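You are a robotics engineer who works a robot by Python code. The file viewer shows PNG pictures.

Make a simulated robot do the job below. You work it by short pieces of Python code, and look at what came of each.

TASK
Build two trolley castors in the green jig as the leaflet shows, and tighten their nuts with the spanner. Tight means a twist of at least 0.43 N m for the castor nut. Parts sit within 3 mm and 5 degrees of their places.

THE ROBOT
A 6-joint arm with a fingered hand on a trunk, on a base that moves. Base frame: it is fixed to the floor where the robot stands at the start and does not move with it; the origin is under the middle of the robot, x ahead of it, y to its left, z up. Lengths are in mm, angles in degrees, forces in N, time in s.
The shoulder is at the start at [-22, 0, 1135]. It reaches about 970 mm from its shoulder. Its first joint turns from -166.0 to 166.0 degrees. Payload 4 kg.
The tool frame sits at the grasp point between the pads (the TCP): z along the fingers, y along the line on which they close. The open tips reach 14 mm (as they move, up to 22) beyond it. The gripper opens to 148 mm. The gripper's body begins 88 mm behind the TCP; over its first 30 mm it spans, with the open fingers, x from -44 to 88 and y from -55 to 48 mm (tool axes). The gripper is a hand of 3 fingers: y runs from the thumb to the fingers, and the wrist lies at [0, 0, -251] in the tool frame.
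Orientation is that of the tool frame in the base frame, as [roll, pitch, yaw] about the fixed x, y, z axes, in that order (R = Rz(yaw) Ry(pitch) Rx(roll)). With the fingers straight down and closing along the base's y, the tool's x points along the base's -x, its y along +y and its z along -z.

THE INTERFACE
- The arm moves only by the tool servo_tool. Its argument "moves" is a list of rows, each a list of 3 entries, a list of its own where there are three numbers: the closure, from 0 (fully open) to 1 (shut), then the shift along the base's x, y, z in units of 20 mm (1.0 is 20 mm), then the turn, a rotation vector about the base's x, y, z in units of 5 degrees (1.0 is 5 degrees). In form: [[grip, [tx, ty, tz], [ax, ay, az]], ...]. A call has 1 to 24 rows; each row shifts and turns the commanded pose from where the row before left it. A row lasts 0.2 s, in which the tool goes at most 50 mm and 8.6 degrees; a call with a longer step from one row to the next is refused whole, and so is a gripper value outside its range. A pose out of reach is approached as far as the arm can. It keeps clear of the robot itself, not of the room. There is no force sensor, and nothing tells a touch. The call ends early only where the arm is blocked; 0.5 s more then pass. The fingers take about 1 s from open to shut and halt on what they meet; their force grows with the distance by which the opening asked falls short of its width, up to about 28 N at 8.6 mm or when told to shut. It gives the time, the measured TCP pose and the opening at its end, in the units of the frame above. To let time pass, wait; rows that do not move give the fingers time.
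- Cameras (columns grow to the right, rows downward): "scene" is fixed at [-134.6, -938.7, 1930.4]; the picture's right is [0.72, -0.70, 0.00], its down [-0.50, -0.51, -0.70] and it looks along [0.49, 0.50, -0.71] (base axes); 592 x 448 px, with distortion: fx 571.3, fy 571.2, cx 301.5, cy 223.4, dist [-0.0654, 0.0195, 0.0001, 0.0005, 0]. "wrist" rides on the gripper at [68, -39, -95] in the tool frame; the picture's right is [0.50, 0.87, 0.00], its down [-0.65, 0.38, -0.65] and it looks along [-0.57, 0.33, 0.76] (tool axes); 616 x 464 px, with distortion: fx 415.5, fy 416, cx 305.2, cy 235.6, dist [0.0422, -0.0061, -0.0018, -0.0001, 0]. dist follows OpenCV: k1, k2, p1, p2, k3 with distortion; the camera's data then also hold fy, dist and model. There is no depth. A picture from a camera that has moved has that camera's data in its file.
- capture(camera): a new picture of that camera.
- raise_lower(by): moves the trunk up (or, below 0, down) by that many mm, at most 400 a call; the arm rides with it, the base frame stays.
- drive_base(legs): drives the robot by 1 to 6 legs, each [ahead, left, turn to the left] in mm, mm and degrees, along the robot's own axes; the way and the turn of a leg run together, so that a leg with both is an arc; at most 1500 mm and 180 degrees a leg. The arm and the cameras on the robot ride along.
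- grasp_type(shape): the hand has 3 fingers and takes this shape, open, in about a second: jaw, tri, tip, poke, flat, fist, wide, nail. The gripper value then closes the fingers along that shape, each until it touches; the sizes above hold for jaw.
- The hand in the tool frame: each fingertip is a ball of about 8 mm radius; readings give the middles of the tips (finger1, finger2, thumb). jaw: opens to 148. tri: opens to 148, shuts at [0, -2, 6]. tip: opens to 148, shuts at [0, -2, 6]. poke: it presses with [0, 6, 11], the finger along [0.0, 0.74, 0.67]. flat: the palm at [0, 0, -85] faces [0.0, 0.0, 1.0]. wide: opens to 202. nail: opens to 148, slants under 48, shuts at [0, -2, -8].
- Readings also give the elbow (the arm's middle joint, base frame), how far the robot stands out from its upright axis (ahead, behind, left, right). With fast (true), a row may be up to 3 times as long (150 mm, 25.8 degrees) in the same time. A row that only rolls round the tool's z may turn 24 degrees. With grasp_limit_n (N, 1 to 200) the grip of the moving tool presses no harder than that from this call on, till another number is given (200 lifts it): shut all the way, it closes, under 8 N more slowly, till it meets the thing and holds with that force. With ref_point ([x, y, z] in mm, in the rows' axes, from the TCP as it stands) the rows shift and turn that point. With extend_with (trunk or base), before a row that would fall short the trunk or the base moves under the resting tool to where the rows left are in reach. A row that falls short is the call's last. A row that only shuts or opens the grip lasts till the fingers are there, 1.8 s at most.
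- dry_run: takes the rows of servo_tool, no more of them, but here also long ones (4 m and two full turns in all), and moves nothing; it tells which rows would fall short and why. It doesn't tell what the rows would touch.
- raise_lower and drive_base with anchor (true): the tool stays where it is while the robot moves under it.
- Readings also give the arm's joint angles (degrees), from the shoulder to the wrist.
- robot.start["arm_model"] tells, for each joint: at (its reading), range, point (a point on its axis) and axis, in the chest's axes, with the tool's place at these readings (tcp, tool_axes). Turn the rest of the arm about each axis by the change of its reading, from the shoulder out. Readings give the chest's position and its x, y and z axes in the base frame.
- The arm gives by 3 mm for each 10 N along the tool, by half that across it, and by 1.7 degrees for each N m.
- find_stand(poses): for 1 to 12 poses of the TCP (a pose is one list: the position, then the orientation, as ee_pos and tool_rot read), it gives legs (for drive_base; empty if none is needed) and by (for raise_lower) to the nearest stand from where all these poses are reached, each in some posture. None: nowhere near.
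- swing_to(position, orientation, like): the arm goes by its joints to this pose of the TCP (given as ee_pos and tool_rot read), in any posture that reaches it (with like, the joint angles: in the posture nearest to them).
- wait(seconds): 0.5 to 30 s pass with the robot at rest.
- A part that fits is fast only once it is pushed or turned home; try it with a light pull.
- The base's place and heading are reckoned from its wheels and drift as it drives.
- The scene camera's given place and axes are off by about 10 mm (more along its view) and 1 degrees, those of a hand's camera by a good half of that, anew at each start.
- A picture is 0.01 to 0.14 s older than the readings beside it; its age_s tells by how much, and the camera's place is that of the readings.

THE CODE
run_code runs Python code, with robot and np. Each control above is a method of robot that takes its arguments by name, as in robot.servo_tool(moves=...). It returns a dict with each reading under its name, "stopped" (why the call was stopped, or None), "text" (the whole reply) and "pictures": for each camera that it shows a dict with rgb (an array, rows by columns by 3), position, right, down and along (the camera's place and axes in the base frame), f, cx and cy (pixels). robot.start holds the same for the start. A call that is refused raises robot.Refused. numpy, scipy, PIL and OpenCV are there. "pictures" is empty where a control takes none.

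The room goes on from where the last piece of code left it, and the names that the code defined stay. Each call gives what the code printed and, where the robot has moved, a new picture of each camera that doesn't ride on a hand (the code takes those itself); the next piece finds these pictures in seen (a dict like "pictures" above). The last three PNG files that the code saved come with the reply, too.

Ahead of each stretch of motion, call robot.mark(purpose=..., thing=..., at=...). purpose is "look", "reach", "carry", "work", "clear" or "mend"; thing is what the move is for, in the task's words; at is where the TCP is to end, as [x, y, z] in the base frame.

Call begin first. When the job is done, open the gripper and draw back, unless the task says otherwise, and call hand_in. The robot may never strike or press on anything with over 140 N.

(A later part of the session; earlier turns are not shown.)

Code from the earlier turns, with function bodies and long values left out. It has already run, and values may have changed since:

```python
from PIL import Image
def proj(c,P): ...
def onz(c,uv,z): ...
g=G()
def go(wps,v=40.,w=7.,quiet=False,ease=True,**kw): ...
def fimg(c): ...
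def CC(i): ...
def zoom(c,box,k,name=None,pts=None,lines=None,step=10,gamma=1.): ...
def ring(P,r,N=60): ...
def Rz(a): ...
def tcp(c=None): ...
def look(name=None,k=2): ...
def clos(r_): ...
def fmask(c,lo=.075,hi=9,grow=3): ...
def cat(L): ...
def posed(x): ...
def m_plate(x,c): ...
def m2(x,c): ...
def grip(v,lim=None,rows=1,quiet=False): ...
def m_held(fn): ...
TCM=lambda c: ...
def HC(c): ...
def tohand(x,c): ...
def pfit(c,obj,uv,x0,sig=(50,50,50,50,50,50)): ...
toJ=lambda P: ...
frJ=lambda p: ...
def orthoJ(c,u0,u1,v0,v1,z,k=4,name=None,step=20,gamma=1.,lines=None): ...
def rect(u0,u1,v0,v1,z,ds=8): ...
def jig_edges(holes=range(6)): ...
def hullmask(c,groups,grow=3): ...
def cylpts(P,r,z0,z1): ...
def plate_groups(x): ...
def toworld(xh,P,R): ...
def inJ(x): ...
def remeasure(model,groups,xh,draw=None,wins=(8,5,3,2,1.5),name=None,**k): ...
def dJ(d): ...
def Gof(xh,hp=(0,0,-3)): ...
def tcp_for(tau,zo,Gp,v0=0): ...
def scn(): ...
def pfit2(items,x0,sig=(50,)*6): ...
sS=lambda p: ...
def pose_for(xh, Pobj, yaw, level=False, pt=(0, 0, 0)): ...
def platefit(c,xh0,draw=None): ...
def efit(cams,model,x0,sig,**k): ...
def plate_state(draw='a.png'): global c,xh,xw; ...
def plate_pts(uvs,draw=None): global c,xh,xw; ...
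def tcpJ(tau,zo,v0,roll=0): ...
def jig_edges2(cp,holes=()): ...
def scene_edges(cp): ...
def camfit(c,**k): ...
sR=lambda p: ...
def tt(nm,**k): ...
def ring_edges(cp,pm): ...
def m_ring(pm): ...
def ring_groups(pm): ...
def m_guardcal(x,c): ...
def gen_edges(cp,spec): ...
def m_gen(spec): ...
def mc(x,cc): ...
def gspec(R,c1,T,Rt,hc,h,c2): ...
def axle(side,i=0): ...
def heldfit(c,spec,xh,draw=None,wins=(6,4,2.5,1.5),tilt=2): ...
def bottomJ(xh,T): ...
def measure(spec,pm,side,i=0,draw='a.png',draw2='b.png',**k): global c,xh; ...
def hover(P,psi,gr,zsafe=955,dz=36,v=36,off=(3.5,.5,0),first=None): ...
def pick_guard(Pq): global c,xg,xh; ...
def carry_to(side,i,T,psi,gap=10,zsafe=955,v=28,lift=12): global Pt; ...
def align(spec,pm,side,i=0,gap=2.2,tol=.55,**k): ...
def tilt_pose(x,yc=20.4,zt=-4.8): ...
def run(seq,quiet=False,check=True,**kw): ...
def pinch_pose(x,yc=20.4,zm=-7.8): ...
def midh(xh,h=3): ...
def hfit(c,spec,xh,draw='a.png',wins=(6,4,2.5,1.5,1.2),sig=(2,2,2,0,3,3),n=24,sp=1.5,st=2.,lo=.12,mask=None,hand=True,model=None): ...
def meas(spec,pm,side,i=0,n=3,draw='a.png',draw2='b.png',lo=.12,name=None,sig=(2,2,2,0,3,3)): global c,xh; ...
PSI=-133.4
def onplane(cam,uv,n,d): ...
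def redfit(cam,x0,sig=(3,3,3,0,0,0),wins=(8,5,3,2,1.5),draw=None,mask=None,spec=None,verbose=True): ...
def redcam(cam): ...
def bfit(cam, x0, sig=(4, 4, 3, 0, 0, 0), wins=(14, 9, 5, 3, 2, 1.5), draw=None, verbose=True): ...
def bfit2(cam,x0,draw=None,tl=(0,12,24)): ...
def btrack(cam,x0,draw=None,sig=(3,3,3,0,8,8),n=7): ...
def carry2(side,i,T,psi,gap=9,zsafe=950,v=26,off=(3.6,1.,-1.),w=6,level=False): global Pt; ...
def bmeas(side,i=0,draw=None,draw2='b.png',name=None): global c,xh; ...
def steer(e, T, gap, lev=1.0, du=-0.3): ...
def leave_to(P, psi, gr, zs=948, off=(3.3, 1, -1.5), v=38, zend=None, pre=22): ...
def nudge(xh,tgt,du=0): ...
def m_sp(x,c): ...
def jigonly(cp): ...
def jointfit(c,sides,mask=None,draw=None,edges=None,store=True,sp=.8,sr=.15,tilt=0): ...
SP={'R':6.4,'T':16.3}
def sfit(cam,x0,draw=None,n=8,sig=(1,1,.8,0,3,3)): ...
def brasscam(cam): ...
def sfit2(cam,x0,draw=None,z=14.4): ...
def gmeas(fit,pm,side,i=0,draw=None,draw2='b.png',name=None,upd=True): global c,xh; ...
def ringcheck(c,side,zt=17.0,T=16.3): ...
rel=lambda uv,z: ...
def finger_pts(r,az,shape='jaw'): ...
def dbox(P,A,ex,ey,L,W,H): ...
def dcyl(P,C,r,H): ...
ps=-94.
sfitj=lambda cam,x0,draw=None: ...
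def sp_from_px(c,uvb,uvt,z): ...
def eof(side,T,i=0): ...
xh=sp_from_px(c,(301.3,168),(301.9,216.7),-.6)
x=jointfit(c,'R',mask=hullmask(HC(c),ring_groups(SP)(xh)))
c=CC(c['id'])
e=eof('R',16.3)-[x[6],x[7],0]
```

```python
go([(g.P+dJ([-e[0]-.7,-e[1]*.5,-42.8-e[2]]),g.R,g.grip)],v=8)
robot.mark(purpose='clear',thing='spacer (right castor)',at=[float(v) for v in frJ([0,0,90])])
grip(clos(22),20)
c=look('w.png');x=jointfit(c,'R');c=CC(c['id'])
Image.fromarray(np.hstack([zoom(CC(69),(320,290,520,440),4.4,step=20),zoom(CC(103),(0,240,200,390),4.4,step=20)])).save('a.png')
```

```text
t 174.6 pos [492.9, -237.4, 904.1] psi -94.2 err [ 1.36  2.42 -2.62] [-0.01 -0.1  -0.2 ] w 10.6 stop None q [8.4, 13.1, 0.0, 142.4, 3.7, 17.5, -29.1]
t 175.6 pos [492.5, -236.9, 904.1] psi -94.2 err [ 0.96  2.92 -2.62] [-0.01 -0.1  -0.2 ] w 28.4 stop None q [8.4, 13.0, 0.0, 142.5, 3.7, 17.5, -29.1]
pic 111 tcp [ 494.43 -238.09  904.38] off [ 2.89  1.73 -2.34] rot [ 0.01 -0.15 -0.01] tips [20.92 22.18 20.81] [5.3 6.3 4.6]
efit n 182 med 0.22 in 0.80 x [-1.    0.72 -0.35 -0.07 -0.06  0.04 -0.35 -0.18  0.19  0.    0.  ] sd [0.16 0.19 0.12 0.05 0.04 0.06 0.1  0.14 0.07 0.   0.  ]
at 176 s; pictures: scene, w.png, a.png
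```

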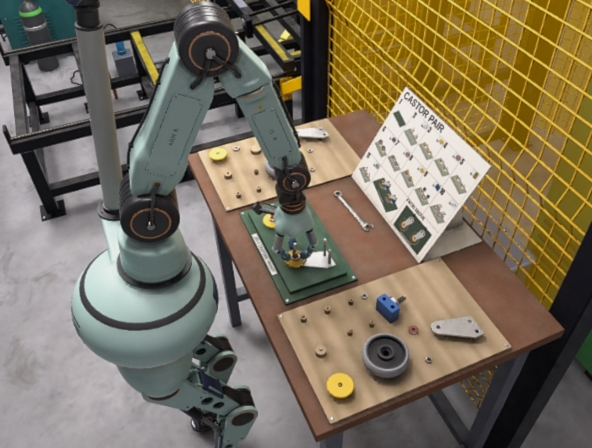

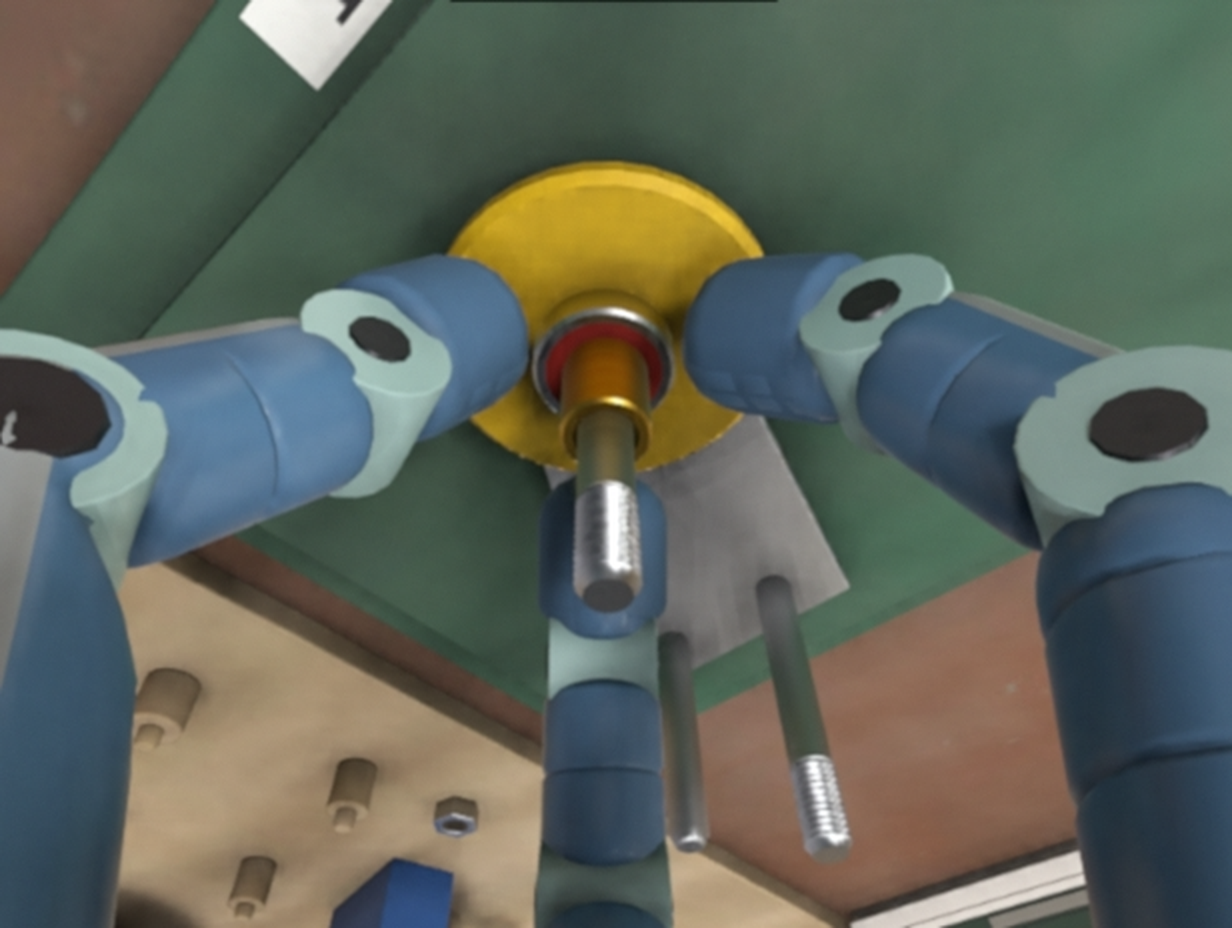

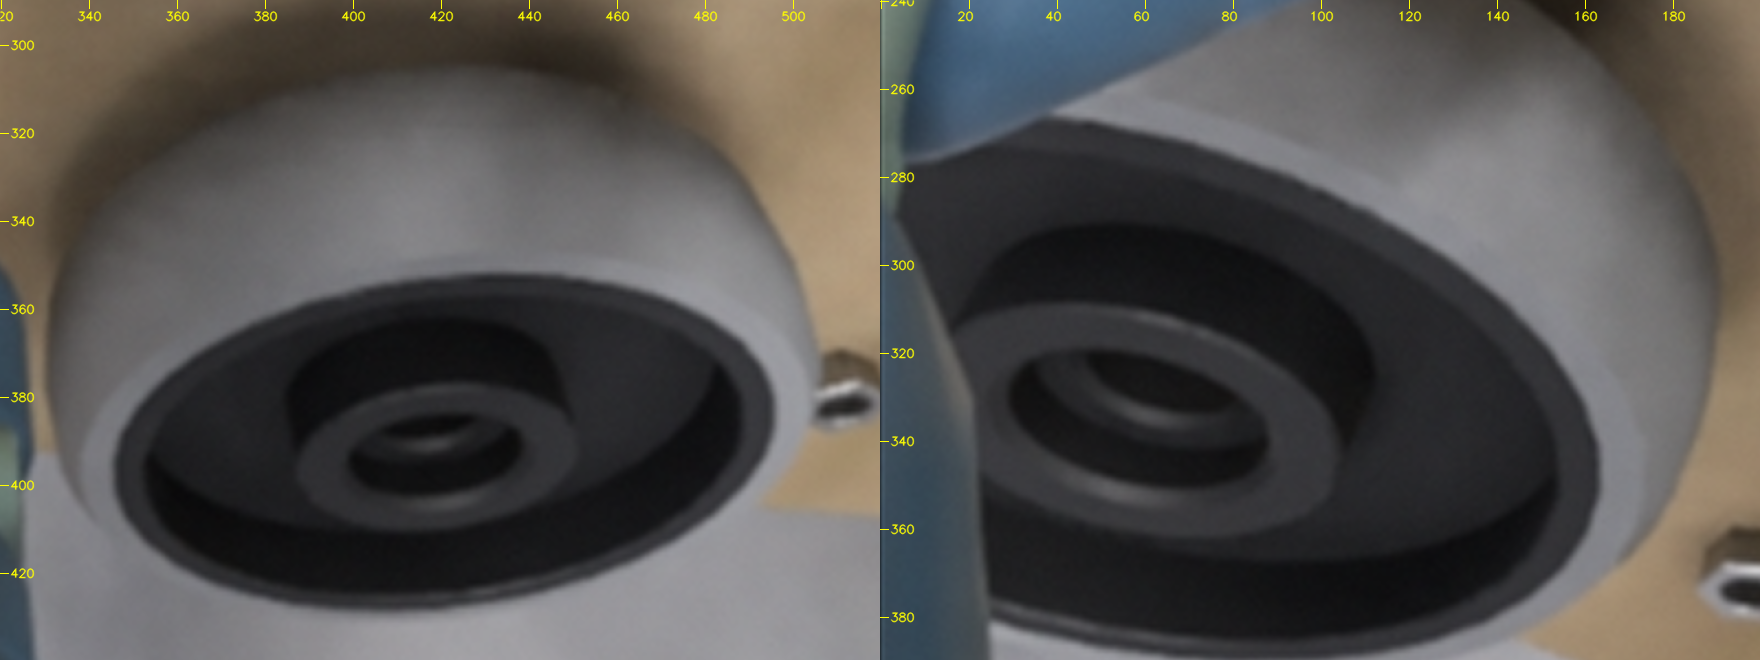

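```python
g.plates['R']=np.array([-.6,.4,4.3,-.2,0,0])
def m_w(x,c):
    spec=[(x[3],0,0,360,60),(x[4],x[6],0,360,30),(x[5],x[6],0,360,24)]
    P=np.array(x[:3]);p,T=gen_edges(c['position']-P,spec);return c,P+p,T
def dark(cam):
    d=dict(cam);f=fimg(cam);d['fi']=(np.sqrt(f)*14).astype(np.float32);return d
cs=[dark(CC(i)) for i in (69,103,70,59)]
xw_=efit(cs,m_w,[433.5,-575,898,42,18,11.3,0],[4,4,4,3,2,1,.01],wins=(8,6,4,2.5,1.5),draw='a.png',masks=[fmask(CC(i),lo=.14) for i in (69,103,70,59)])
for ci in cs: print(efit([ci],m_w,xw_,[4,4,0,3,2,1,2],wins=(5,4,2.5,1.5),verbose=False,masks=[fmask(CC(ci['id']),lo=.14)]))
```

```text
efit n 298 med 0.39 in 0.70 x [ 434.56 -576.04  899.17   41.62   18.15   11.43   -0.  ] sd [0.04 0.13 0.07 0.04 0.05 0.07 0.01]
[ 434.39 -576.11  899.17   41.62   17.91   10.67   -0.47]
[ 435.94 -574.68  899.17   41.59   17.42   10.86   -0.74]
[ 434.75 -575.72  899.17   41.47   17.68   10.7    -0.45]
[ 435.21 -577.26  899.17   41.89   18.1    11.71   -0.34]
at 176 s; pictures: a.png
```

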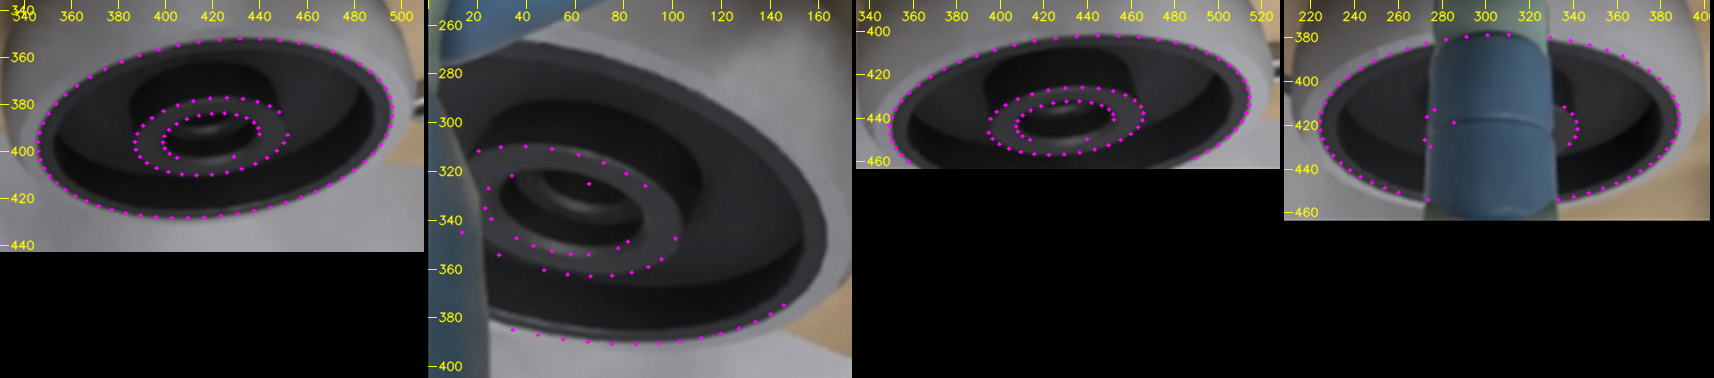

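```python
Pw=np.array([434.8,-576.,899.4]);WS=[(41.6,0,0,360,72),(17.9,-.4,0,360,30),(11.2,-.8,-70,70,12)];WR={'R':50.,'T':30.}
robot.mark(purpose='reach',thing='wheel (right castor)',at=[float(v) for v in Pw-[0,0,8]])
leave_to(Pw+[0,0,24],PSI,clos(67),zs=958,off=(3.3,0,-1.5),pre=30)
c=look('w.png');xw_=efit([dark(c)],m_gen(WS),np.r_[Pw,0,0,0],[4,4,2,0,1,1],wins=(14,10,6,4,2.5,1.5),draw='a.png',masks=[fmask(c,lo=.14)]);xh=tohand(xw_,c);xh[3]=0;print(xh)
```

```text
t 178.5 pos [432.6, -573.8, 926.9] psi -133.5 err [1.1 2.2 2. ] [ 0.14  0.   -0.1 ] w 115.3 stop None q [46.6, 33.9, 0.0, 98.0, 7.3, 43.7, -29.3]
pic 112 tcp [ 433.85 -573.32  926.82] off [2.35 2.68 1.92] rot [ 0.16  0.12 -0.29] tips [66.23 67.62 66.8 ] [6.7 6.3 5.9]
efit n 111 med 0.09 in 0.94 x [ 435.51 -574.61  899.99    0.     -0.15    0.05] sd [0.02 0.03 0.06 0.   0.09 0.09]
[ -0.19   2.19 -26.83   0.     0.27  -0.17]
at 178 s; pictures: scene, w.png, a.png
```

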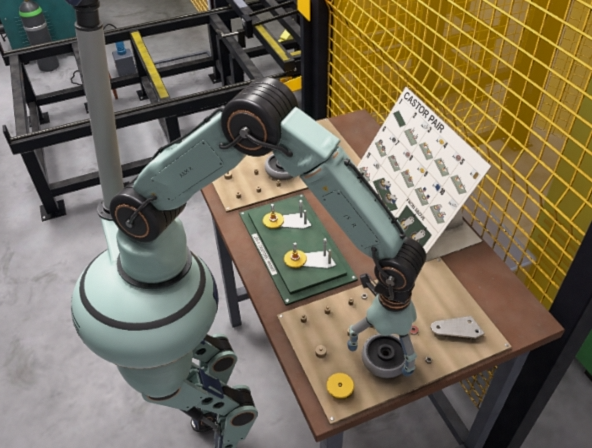

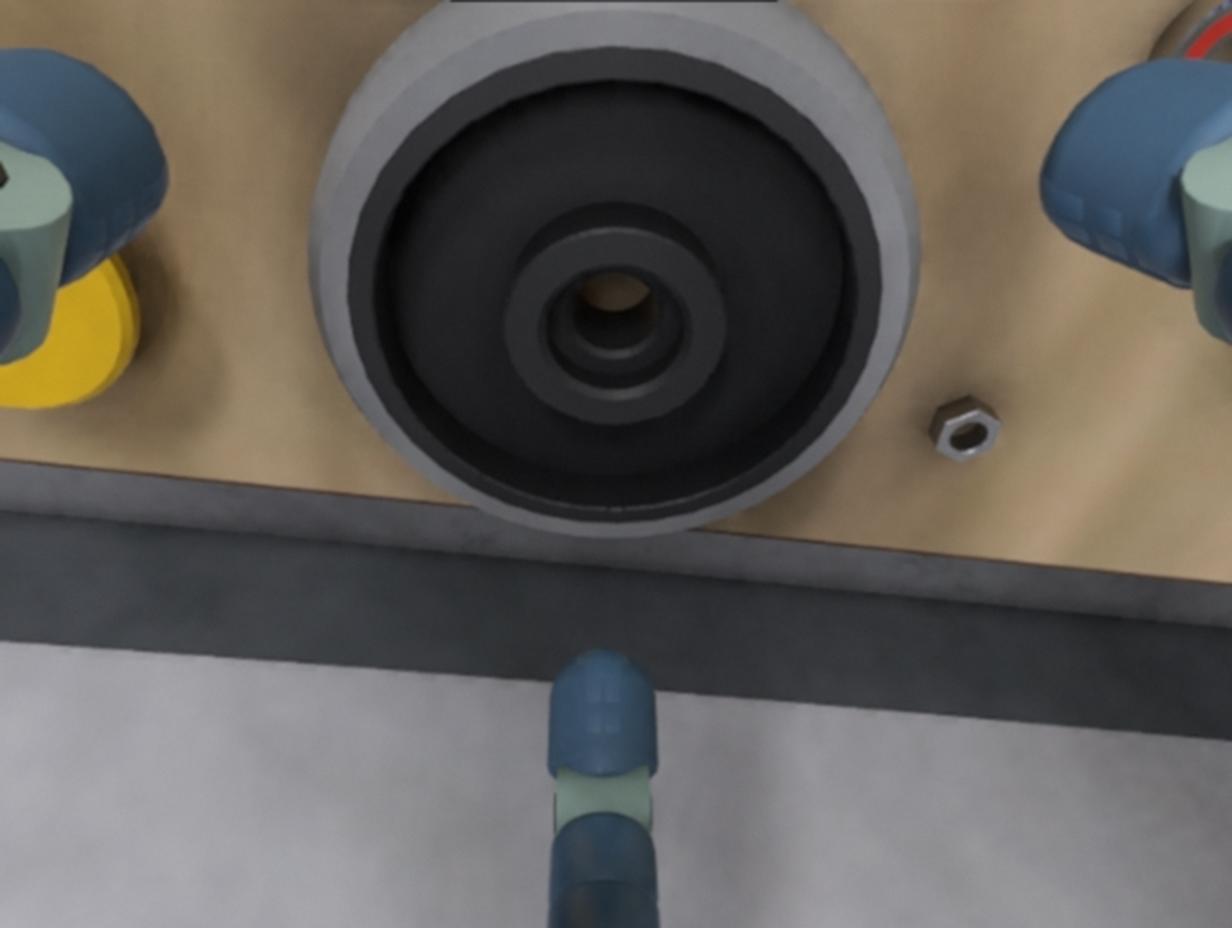

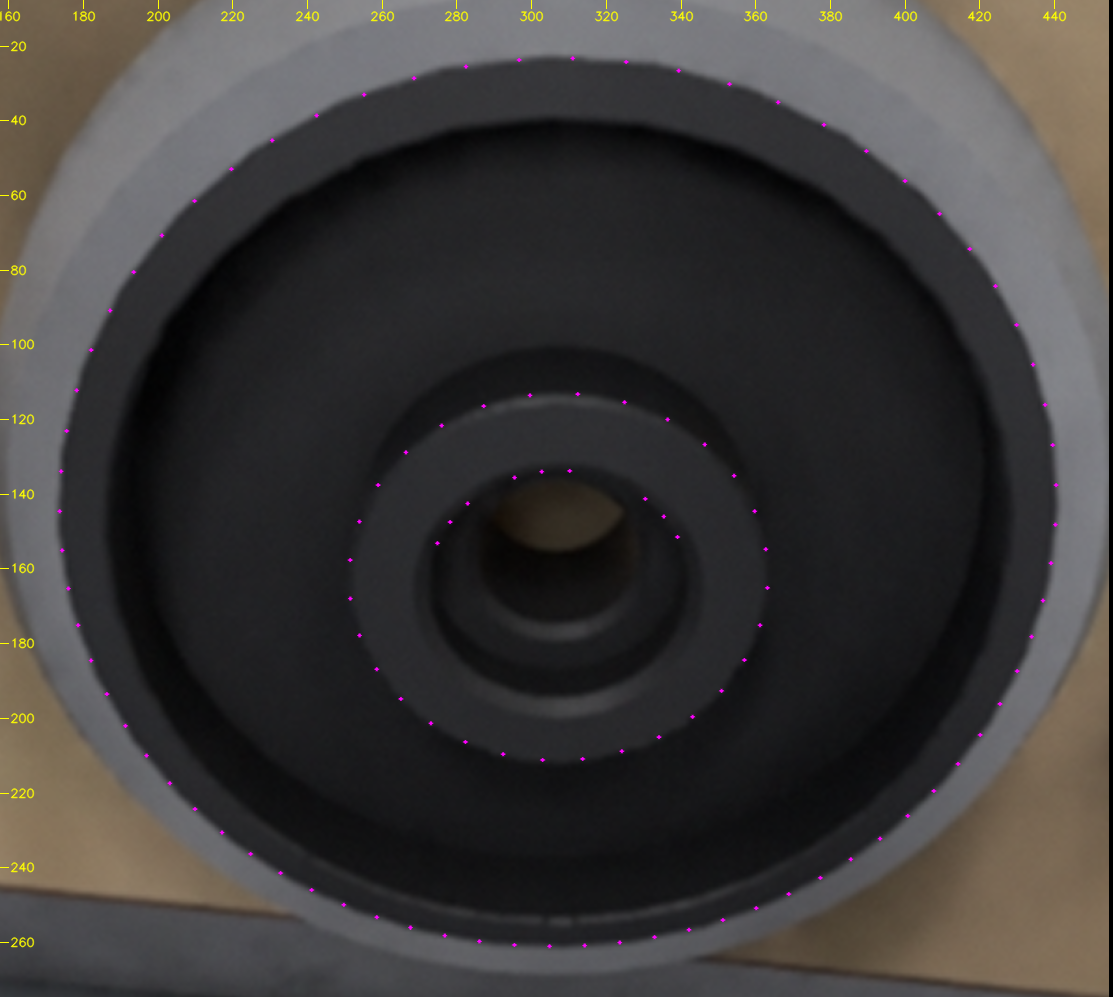

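```python
def wfit(cam,x0,draw=None,sig=(3,3,3,0,2,2)):
    return efit([dark(cam)],m_gen(WS),x0,sig,wins=(14,10,6,4,2.5,1.5),draw=draw,masks=[fmask(cam,lo=.14)])
Pn=nudge(xh*[.7,.7,1,0,0,0],[0,0,7.5],-.6)
go([(Pn,g.R,g.grip)],v=10)
c=look();xh=wfit(HC(c),[0,0,8,0,0,0])
assert np.hypot(*xh[:2])<3.5 and 5.5<xh[2]<12
grip(clos(46),10)
c=look('w.png');xh=wfit(HC(c),xh);print(g.last['width'])
```

```text
t 179.7 pos [434.0, -574.9, 890.2] psi -133.5 err [ 1.85  1.83 -0.37] [ 0.07  0.07 -0.1 ] w 115.3 stop None q [46.0, 37.9, 0.0, 98.0, 7.9, 39.7, -29.5]
pic 113 tcp [ 435.95 -574.39  888.98] off [ 3.81  2.34 -1.59] rot [ 0.26  0.08 -0.18] tips [66.23 67.62 66.8 ] [6.7 6.3 5.9]
efit n 113 med 0.22 in 0.92 x [ 0.33 -0.51  8.95  0.    0.23 -0.12] sd [0.03 0.02 0.04 0.   0.06 0.06]
t 181.0 pos [434.1, -575.1, 890.5] psi -133.5 err [ 1.95  1.63 -0.07] [ 0.07  0.07 -0.1 ] w 93.8 stop None q [46.0, 37.8, 0.0, 98.1, 7.9, 39.6, -29.6]
pic 114 tcp [ 436.01 -574.56  889.23] off [ 3.86  2.17 -1.34] rot [ 0.21  0.05 -0.17] tips [54.15 53.85 56.5 ] [6.3 6.1 6.7]
efit n 114 med 0.27 in 0.91 x [ 0.25 -1.91 10.06  0.    0.16 -0.07] sd [0.03 0.02 0.05 0.   0.06 0.07]
93.8
at 181 s; pictures: scene, w.png
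```

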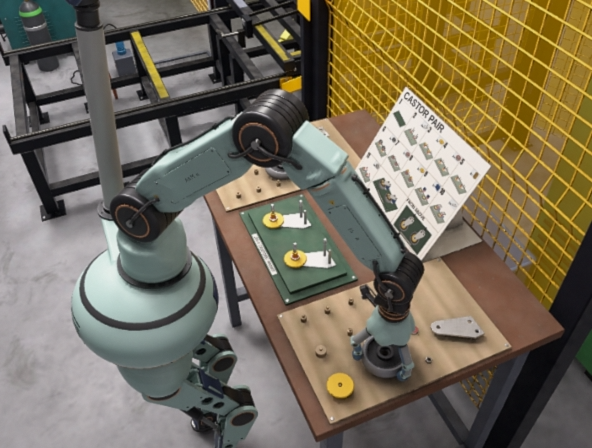

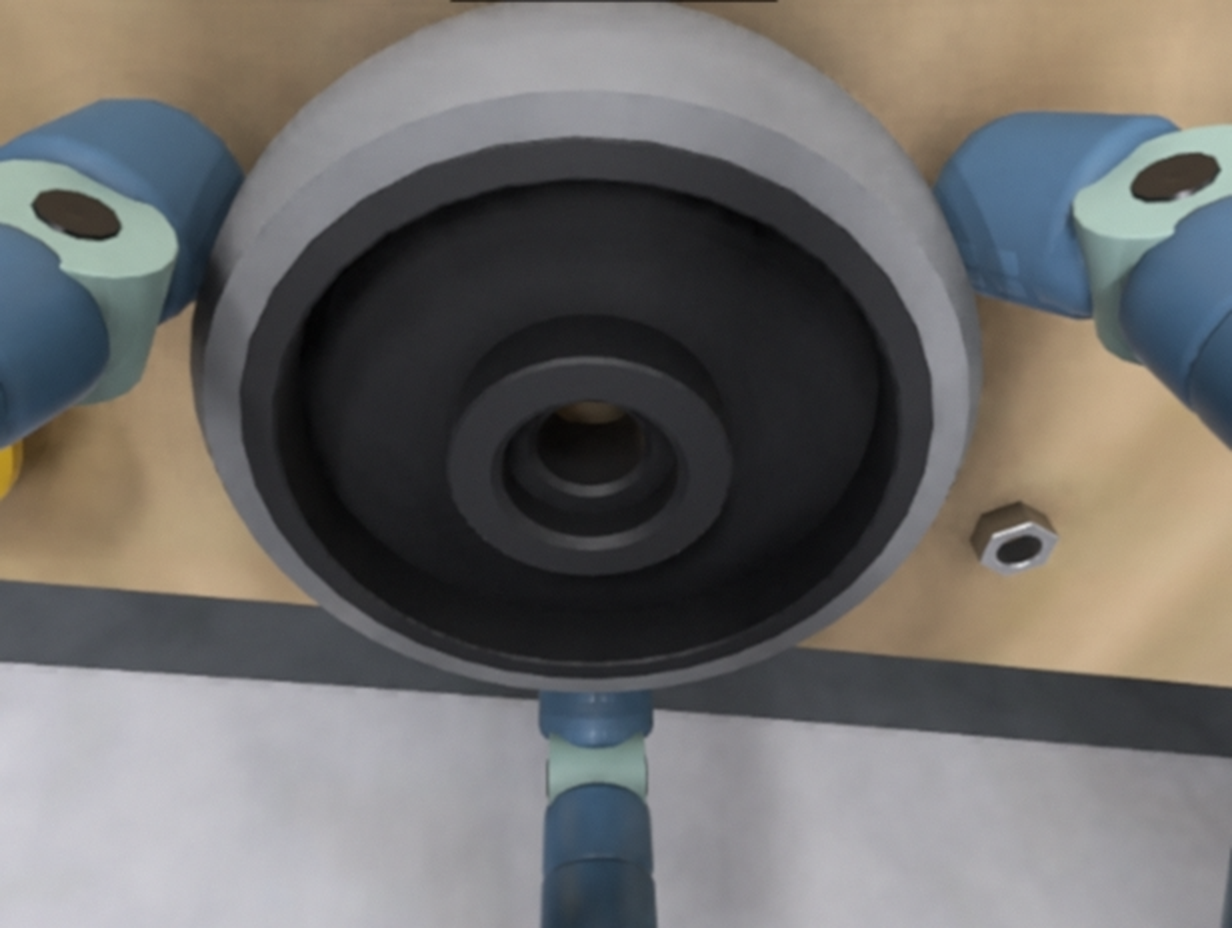

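```python
robot.mark(purpose='carry',thing='wheel (right castor)',at=[float(v) for v in frJ(axle('R')+[0,0,28])])
go([(g.P+[0,0,26],g.R,g.grip)],v=9)
c=look();xh=wfit(HC(c),xh);assert 7<xh[2]<13 and np.hypot(*xh[4:])<3
carry2('R',0,30,PSI,gap=7,off=(3.3,2.5,-2.2),v=30,zsafe=966)
e=gmeas(wfit,WR,'R',draw='a.png',draw2=None,name='w.png')
```

```text
t 182.3 pos [432.5, -574.0, 917.3] psi -133.5 err [0.35 2.73 0.73] [ 0.07  0.07 -0.1 ] w 93.7 stop None q [46.3, 35.0, 0.0, 98.1, 7.5, 42.4, -29.3]
pic 115 tcp [ 433.68 -573.99  914.81] off [ 1.54  2.75 -1.76] rot [ 0.24  0.11 -0.27] tips [54.15 53.85 56.5 ] [6.3 6.1 6.7]
efit n 114 med 0.27 in 0.90 x [ 0.18 -2.12  9.91  0.    0.14 -0.08] sd [0.03 0.02 0.04 0.   0.06 0.06]
t 185.5 pos [494.3, -243.9, 958.5] psi -133.7 err [ 0.66 -0.58 -1.21] [-0.    0.14 -0.3 ] w 93.7 stop None q [9.2, 4.3, 0.0, 140.3, 2.1, 28.7, 11.4]
pic 116 tcp [ 495.42 -242.61  958.21] off [ 1.77  0.71 -1.5 ] rot [ 0.1   0.14 -0.29] tips [54.15 53.85 58.3 ] [6.3 6.1 6.2]
efit n 114 med 0.26 in 0.88 x [ 0.33 -2.16  9.91  0.    0.23 -0.17] sd [0.03 0.02 0.04 0.   0.06 0.06]
efit n 12 med 0.20 in 1.00 x [-0.51 -0.01  1.09 -0.11  0.03  0.03  0.42  0.11  0.26  0.    0.  ] sd [0.49 0.74 0.21 0.13 0.12 0.12 0.4  0.59 0.53 0.   0.  ]
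bottom - stud top [-1.73 -2.89  8.93] tilt [-0.28  0.12] off [ 1.25  0.53 -0.27] xh [ 0.33 -2.16  9.91  0.    0.23 -0.17]
at 186 s; pictures: scene, w.png, a.png
```

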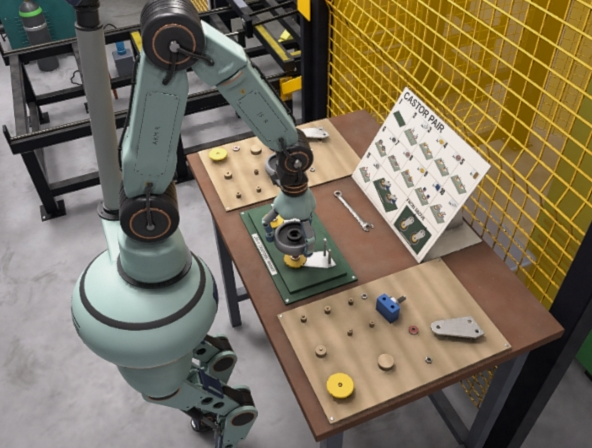

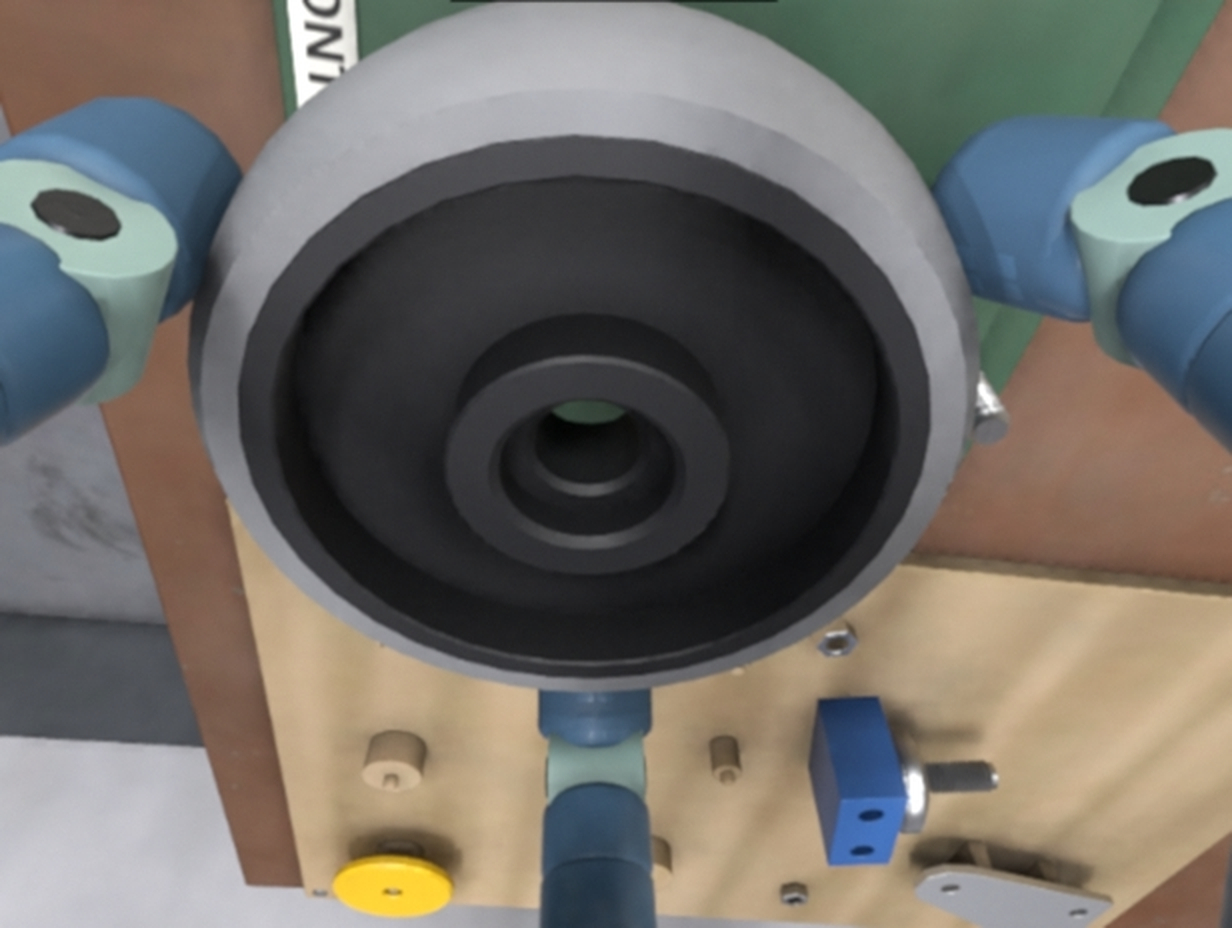

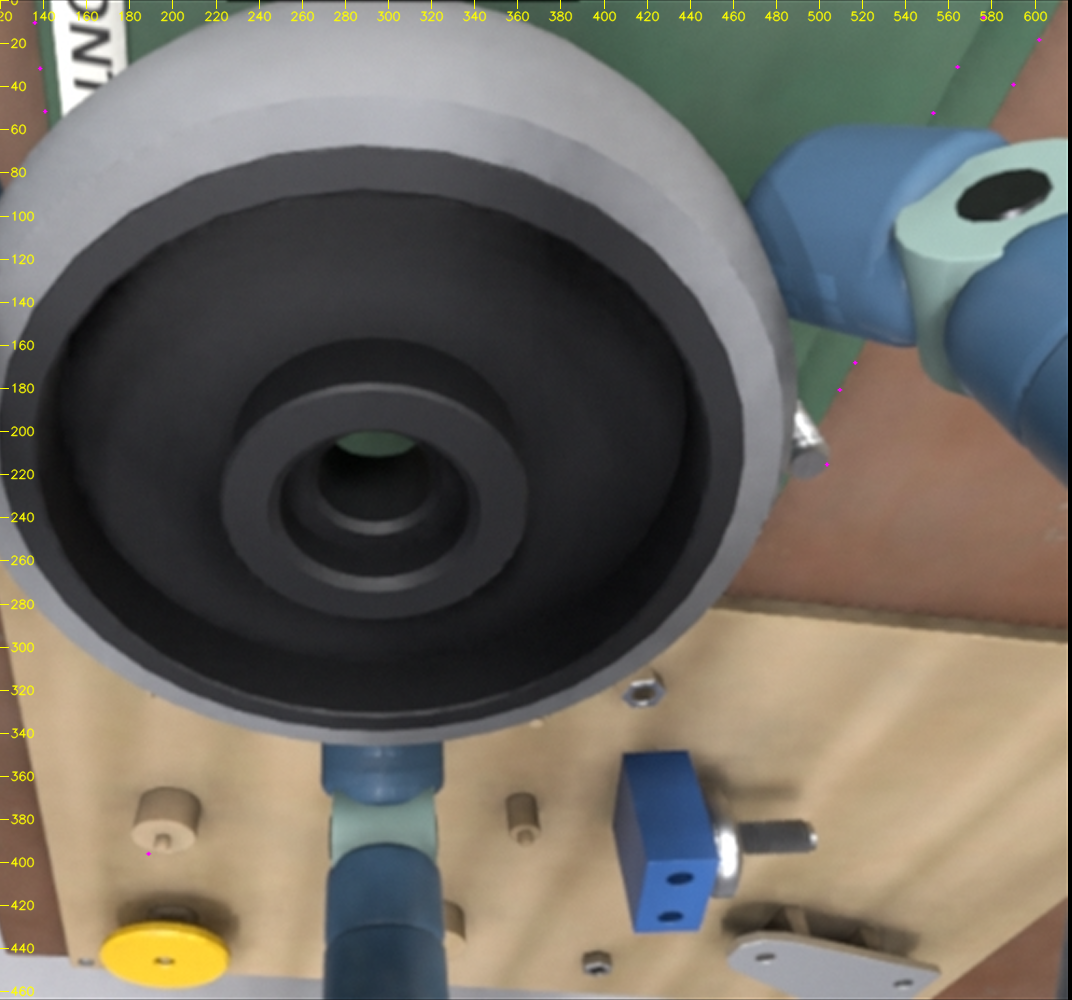

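```python
g.plates['R']=np.array([-.6,.4,4.3,-.2,0,0])
print(proj(c,frJ(axle('R',1))),toJ(onz(c,(494.5,214.5),frJ(axle('R',1))[2]))-axle('R',1))
e=eof('R',30);print(e)
P1=g.P+dJ([-e[0]*.75-.2,-e[1]*.75,0])
go([(P1+[0,0,-7],g.R,g.grip),(P1+dJ([-.5,0,-e[2]-30]),g.R,g.grip)],v=7)
c=look();xh=wfit(HC(c),xh);e=eof('R',30);print(e)
zoom(c,(230,165,360,295),7,'a.png',gamma=.6,lines=[proj(c,ring(frJ(axle('R')),2.93,40))])
```

```text
[[492.83 216.64]] [ 0.16  1.   -0.  ]
[-1.31 -2.78  8.93]
t 187.2 pos [495.9, -240.3, 919.0] psi -133.6 err [ 1.23  1.19 -1.77] [ 0.14  0.15 -0.2 ] w 93.7 stop None q [8.5, 10.9, 0.0, 141.4, 3.1, 21.0, 11.1]
pic 117 tcp [ 498.25 -240.05  918.36] off [ 3.58  1.43 -2.42] rot [ 0.22  0.14 -0.18] tips [54.15 53.85 58.3 ] [6.3 6.1 6.2]
efit n 114 med 0.27 in 0.89 x [ 0.34 -2.18  9.91  0.    0.25 -0.17] sd [0.03 0.02 0.04 0.   0.06 0.07]
[  0.79   1.06 -32.14]
at 187 s; pictures: scene, a.png
```

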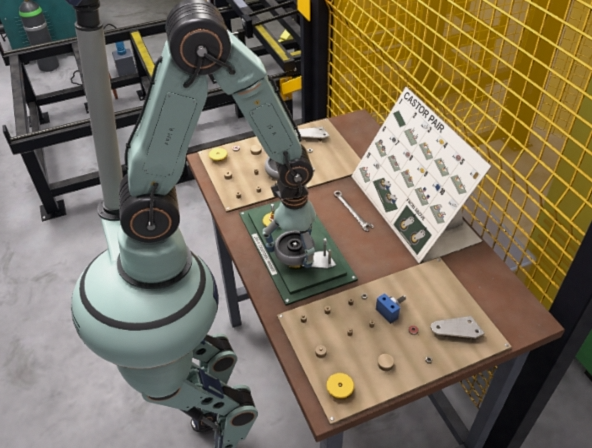

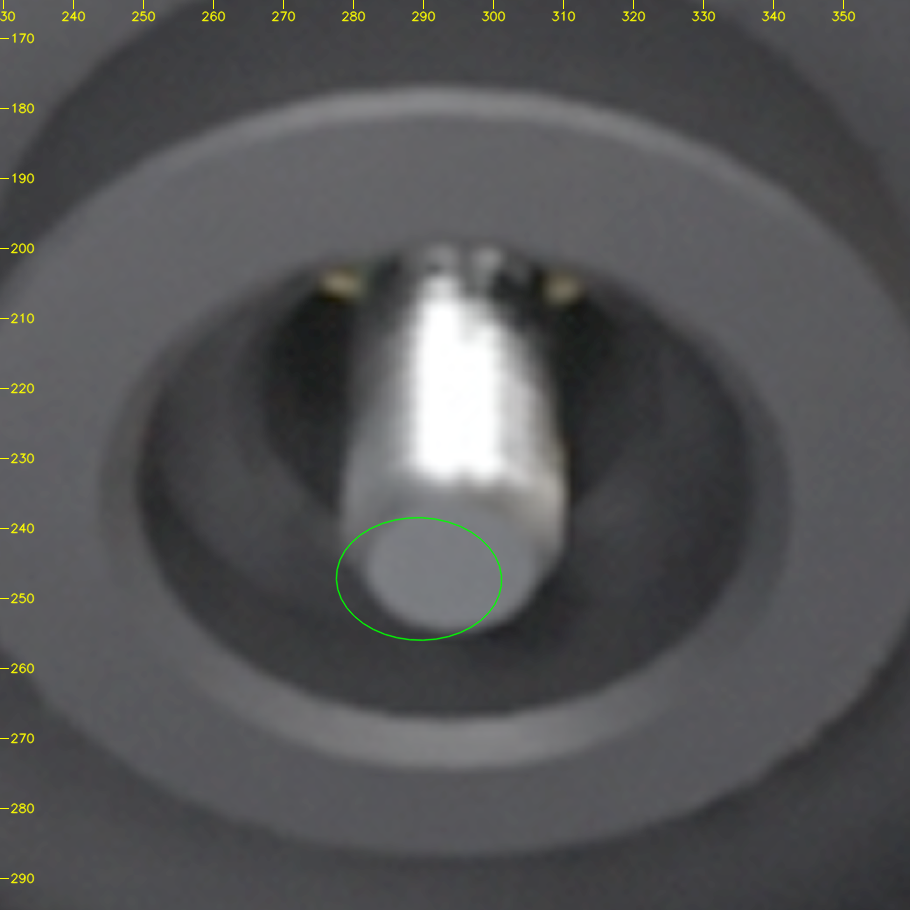

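```python
def wheel_e(uv,side):
    S=toJ(onz(c,uv,frJ(axle(side))[2]));xw=toworld(xh,*tcp());W=toJ(xw[:3]);return np.r_[(W-S)[:2],W[2]-30]
e=wheel_e((293.8,246),'R');print(e)
go([(g.P+dJ([-e[0]*.6-.2,-e[1]*.6,19.5-e[2]]),g.R,g.grip)],v=4,ease=False)
c=look();xh=wfit(HC(c),xh);print(eof('R',30)+[0,0,61.74])
zoom(c,(230,175,360,305),7,'a.png',gamma=.6,lines=[proj(c,ring(frJ(axle('R')),2.93,40))])
```

```text
[-0.22  0.51 29.6 ]
t 188.1 pos [496.2, -240.1, 910.1] psi -133.6 err [ 1.7   1.64 -0.57] [ 0.14  0.15 -0.2 ] w 93.8 stop None q [8.6, 12.6, 0.0, 141.7, 3.4, 19.0, 10.6]
pic 118 tcp [ 496.68 -240.31  908.41] off [ 2.19  1.44 -2.26] rot [ 0.2   0.22 -0.13] tips [54.15 53.85 57.  ] [6.3 6.1 5.9]
efit n 113 med 0.22 in 0.89 x [ 0.26 -1.91 10.04  0.    0.26 -0.11] sd [0.03 0.02 0.05 0.   0.06 0.07]
[-0.3   0.24 19.78]
at 188 s; pictures: scene, a.png
```

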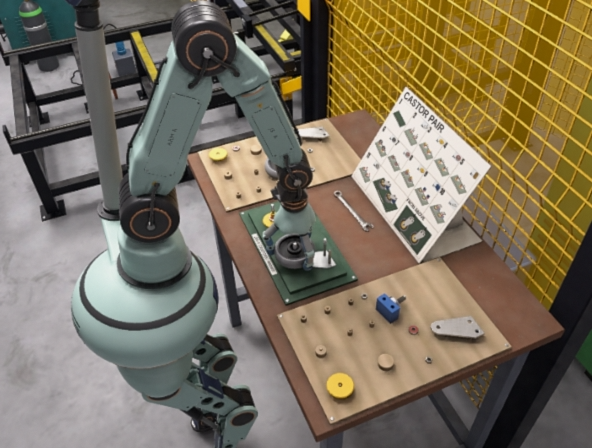

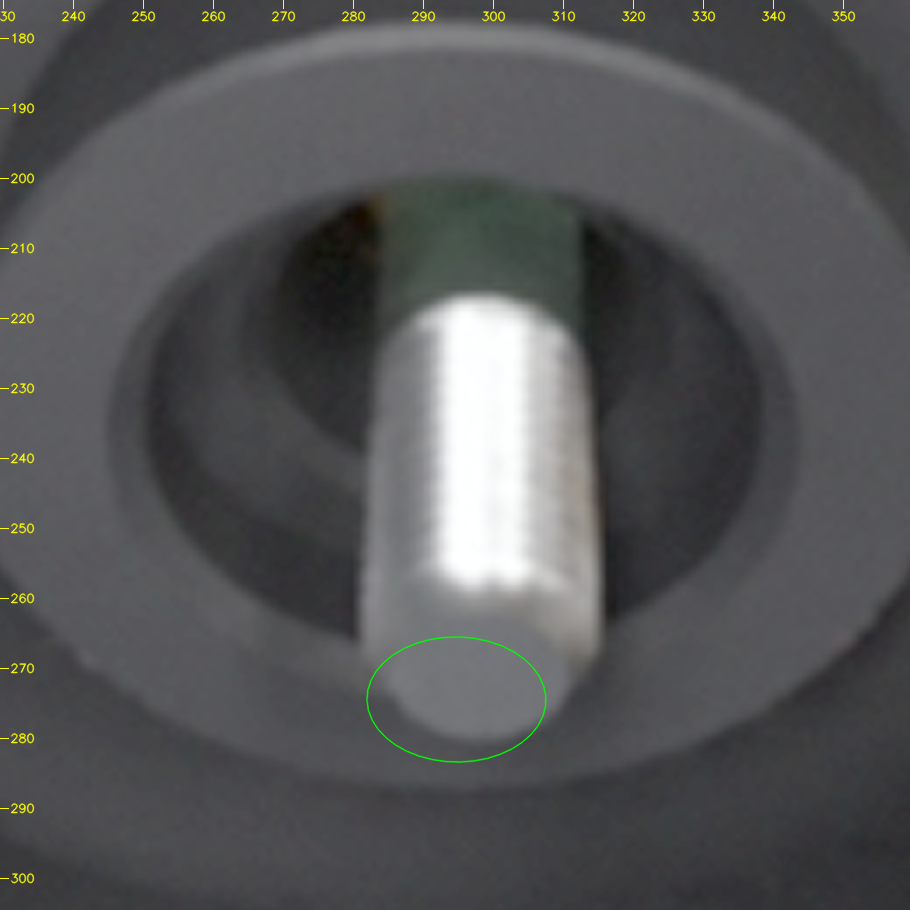

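```python
e=wheel_e((298,271.5),'R');print(e)
P1=g.P+dJ([-e[0]*.75,-e[1]*.5,0])
go([(P1+[0,0,-1.5],g.R,g.grip),(P1+[0,0,9.8-e[2]],g.R,g.grip)],v=3,ease=False)
c=look();xh=wfit(HC(c),xh);print(eof('R',30)+[0,0,61.74])
zoom(c,(220,175,370,335),6,'a.png',gamma=.6,lines=[proj(c,ring(frJ(axle('R')),2.93,40))])
```

```text
[-0.87 -0.82 19.79]
t 189.4 pos [495.1, -240.1, 900.0] psi -133.6 err [-0.15  1.5  -0.68] [ 0.14  0.15 -0.2 ] w 93.8 stop None q [8.4, 14.4, 0.0, 141.6, 3.7, 17.2, 10.4]
pic 119 tcp [ 498.33 -239.4   900.  ] off [ 3.07  2.2  -0.69] rot [ 0.18  0.12 -0.23] tips [54.15 53.85 57.  ] [6.3 6.1 5.9]
efit n 113 med 0.28 in 0.87 x [ 0.47 -2.02  9.94  0.    0.27 -0.14] sd [0.03 0.03 0.05 0.   0.07 0.07]
[ 0.74  1.52 11.27]
at 189 s; pictures: scene, a.png
```

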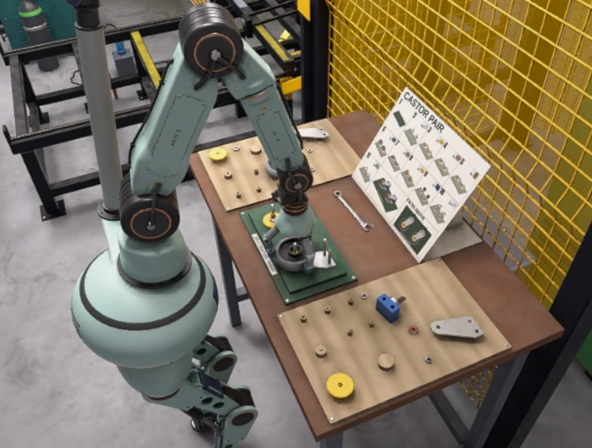

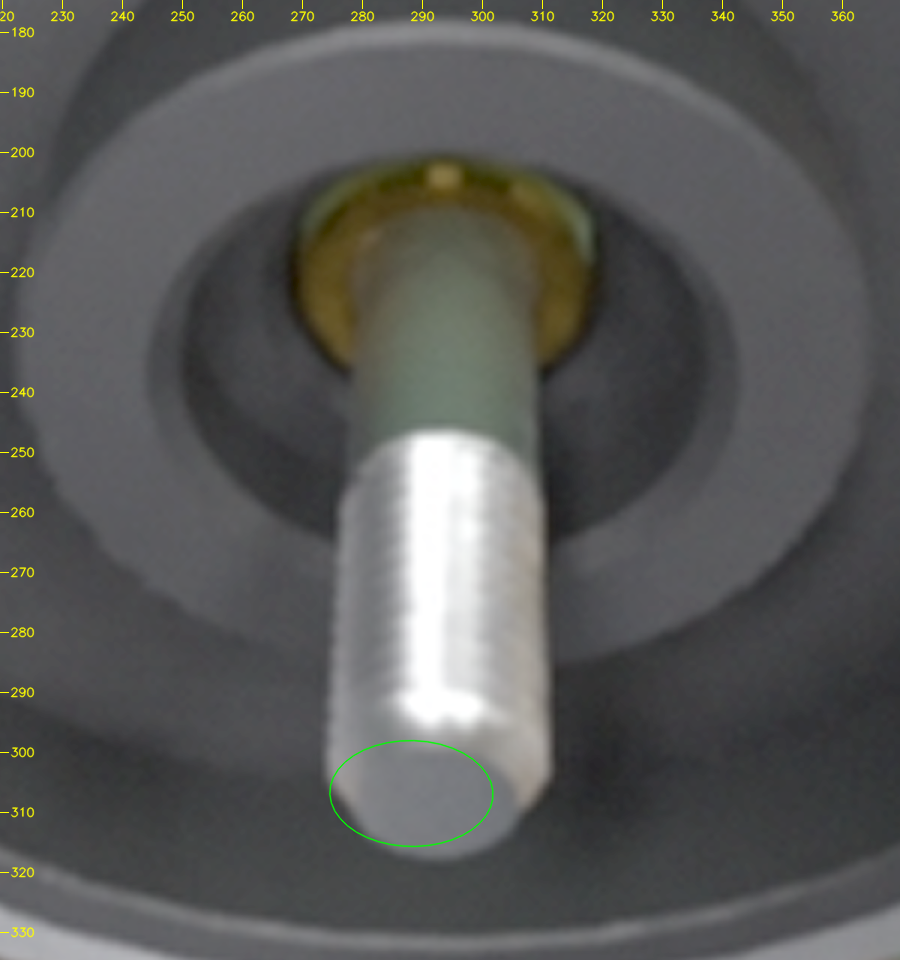

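```python
robot.mark(purpose='clear',thing='wheel (right castor)',at=[float(v) for v in frJ([0,0,85])])
grip(clos(66))
c=look('w.png');xw_=wfit(c,toworld(xh,*tcp()));print(toJ(xw_[:3]),xw_[4:])
SC=scn();SA=CC('S')
Image.fromarray(np.hstack([orthoJ(SC,-20,260,260,540,30.5,k=3),orthoJ(SA,-20,260,260,540,30.5,k=3)])).save('a.png')
```

```text
t 190.7 pos [495.7, -239.3, 900.1] psi -133.6 err [ 0.45  2.3  -0.58] [ 0.14  0.15 -0.2 ] w 116.2 stop None q [8.5, 14.3, 0.0, 141.6, 3.7, 17.3, 10.4]
pic 120 tcp [ 498.46 -239.5   900.49] off [ 3.2   2.1  -0.19] rot [ 0.18  0.09 -0.24] tips [65.28 65.9  66.9 ] [5.7 5.5 5.5]
efit n 111 med 0.23 in 0.91 x [ 496.88 -238.86  908.66 -133.64    0.02    0.03] sd [0.02 0.03 0.05 0.   0.07 0.07]
[ 0.6   1.65 39.98] [0.02 0.03]
at 191 s; pictures: scene, w.png, a.png
```

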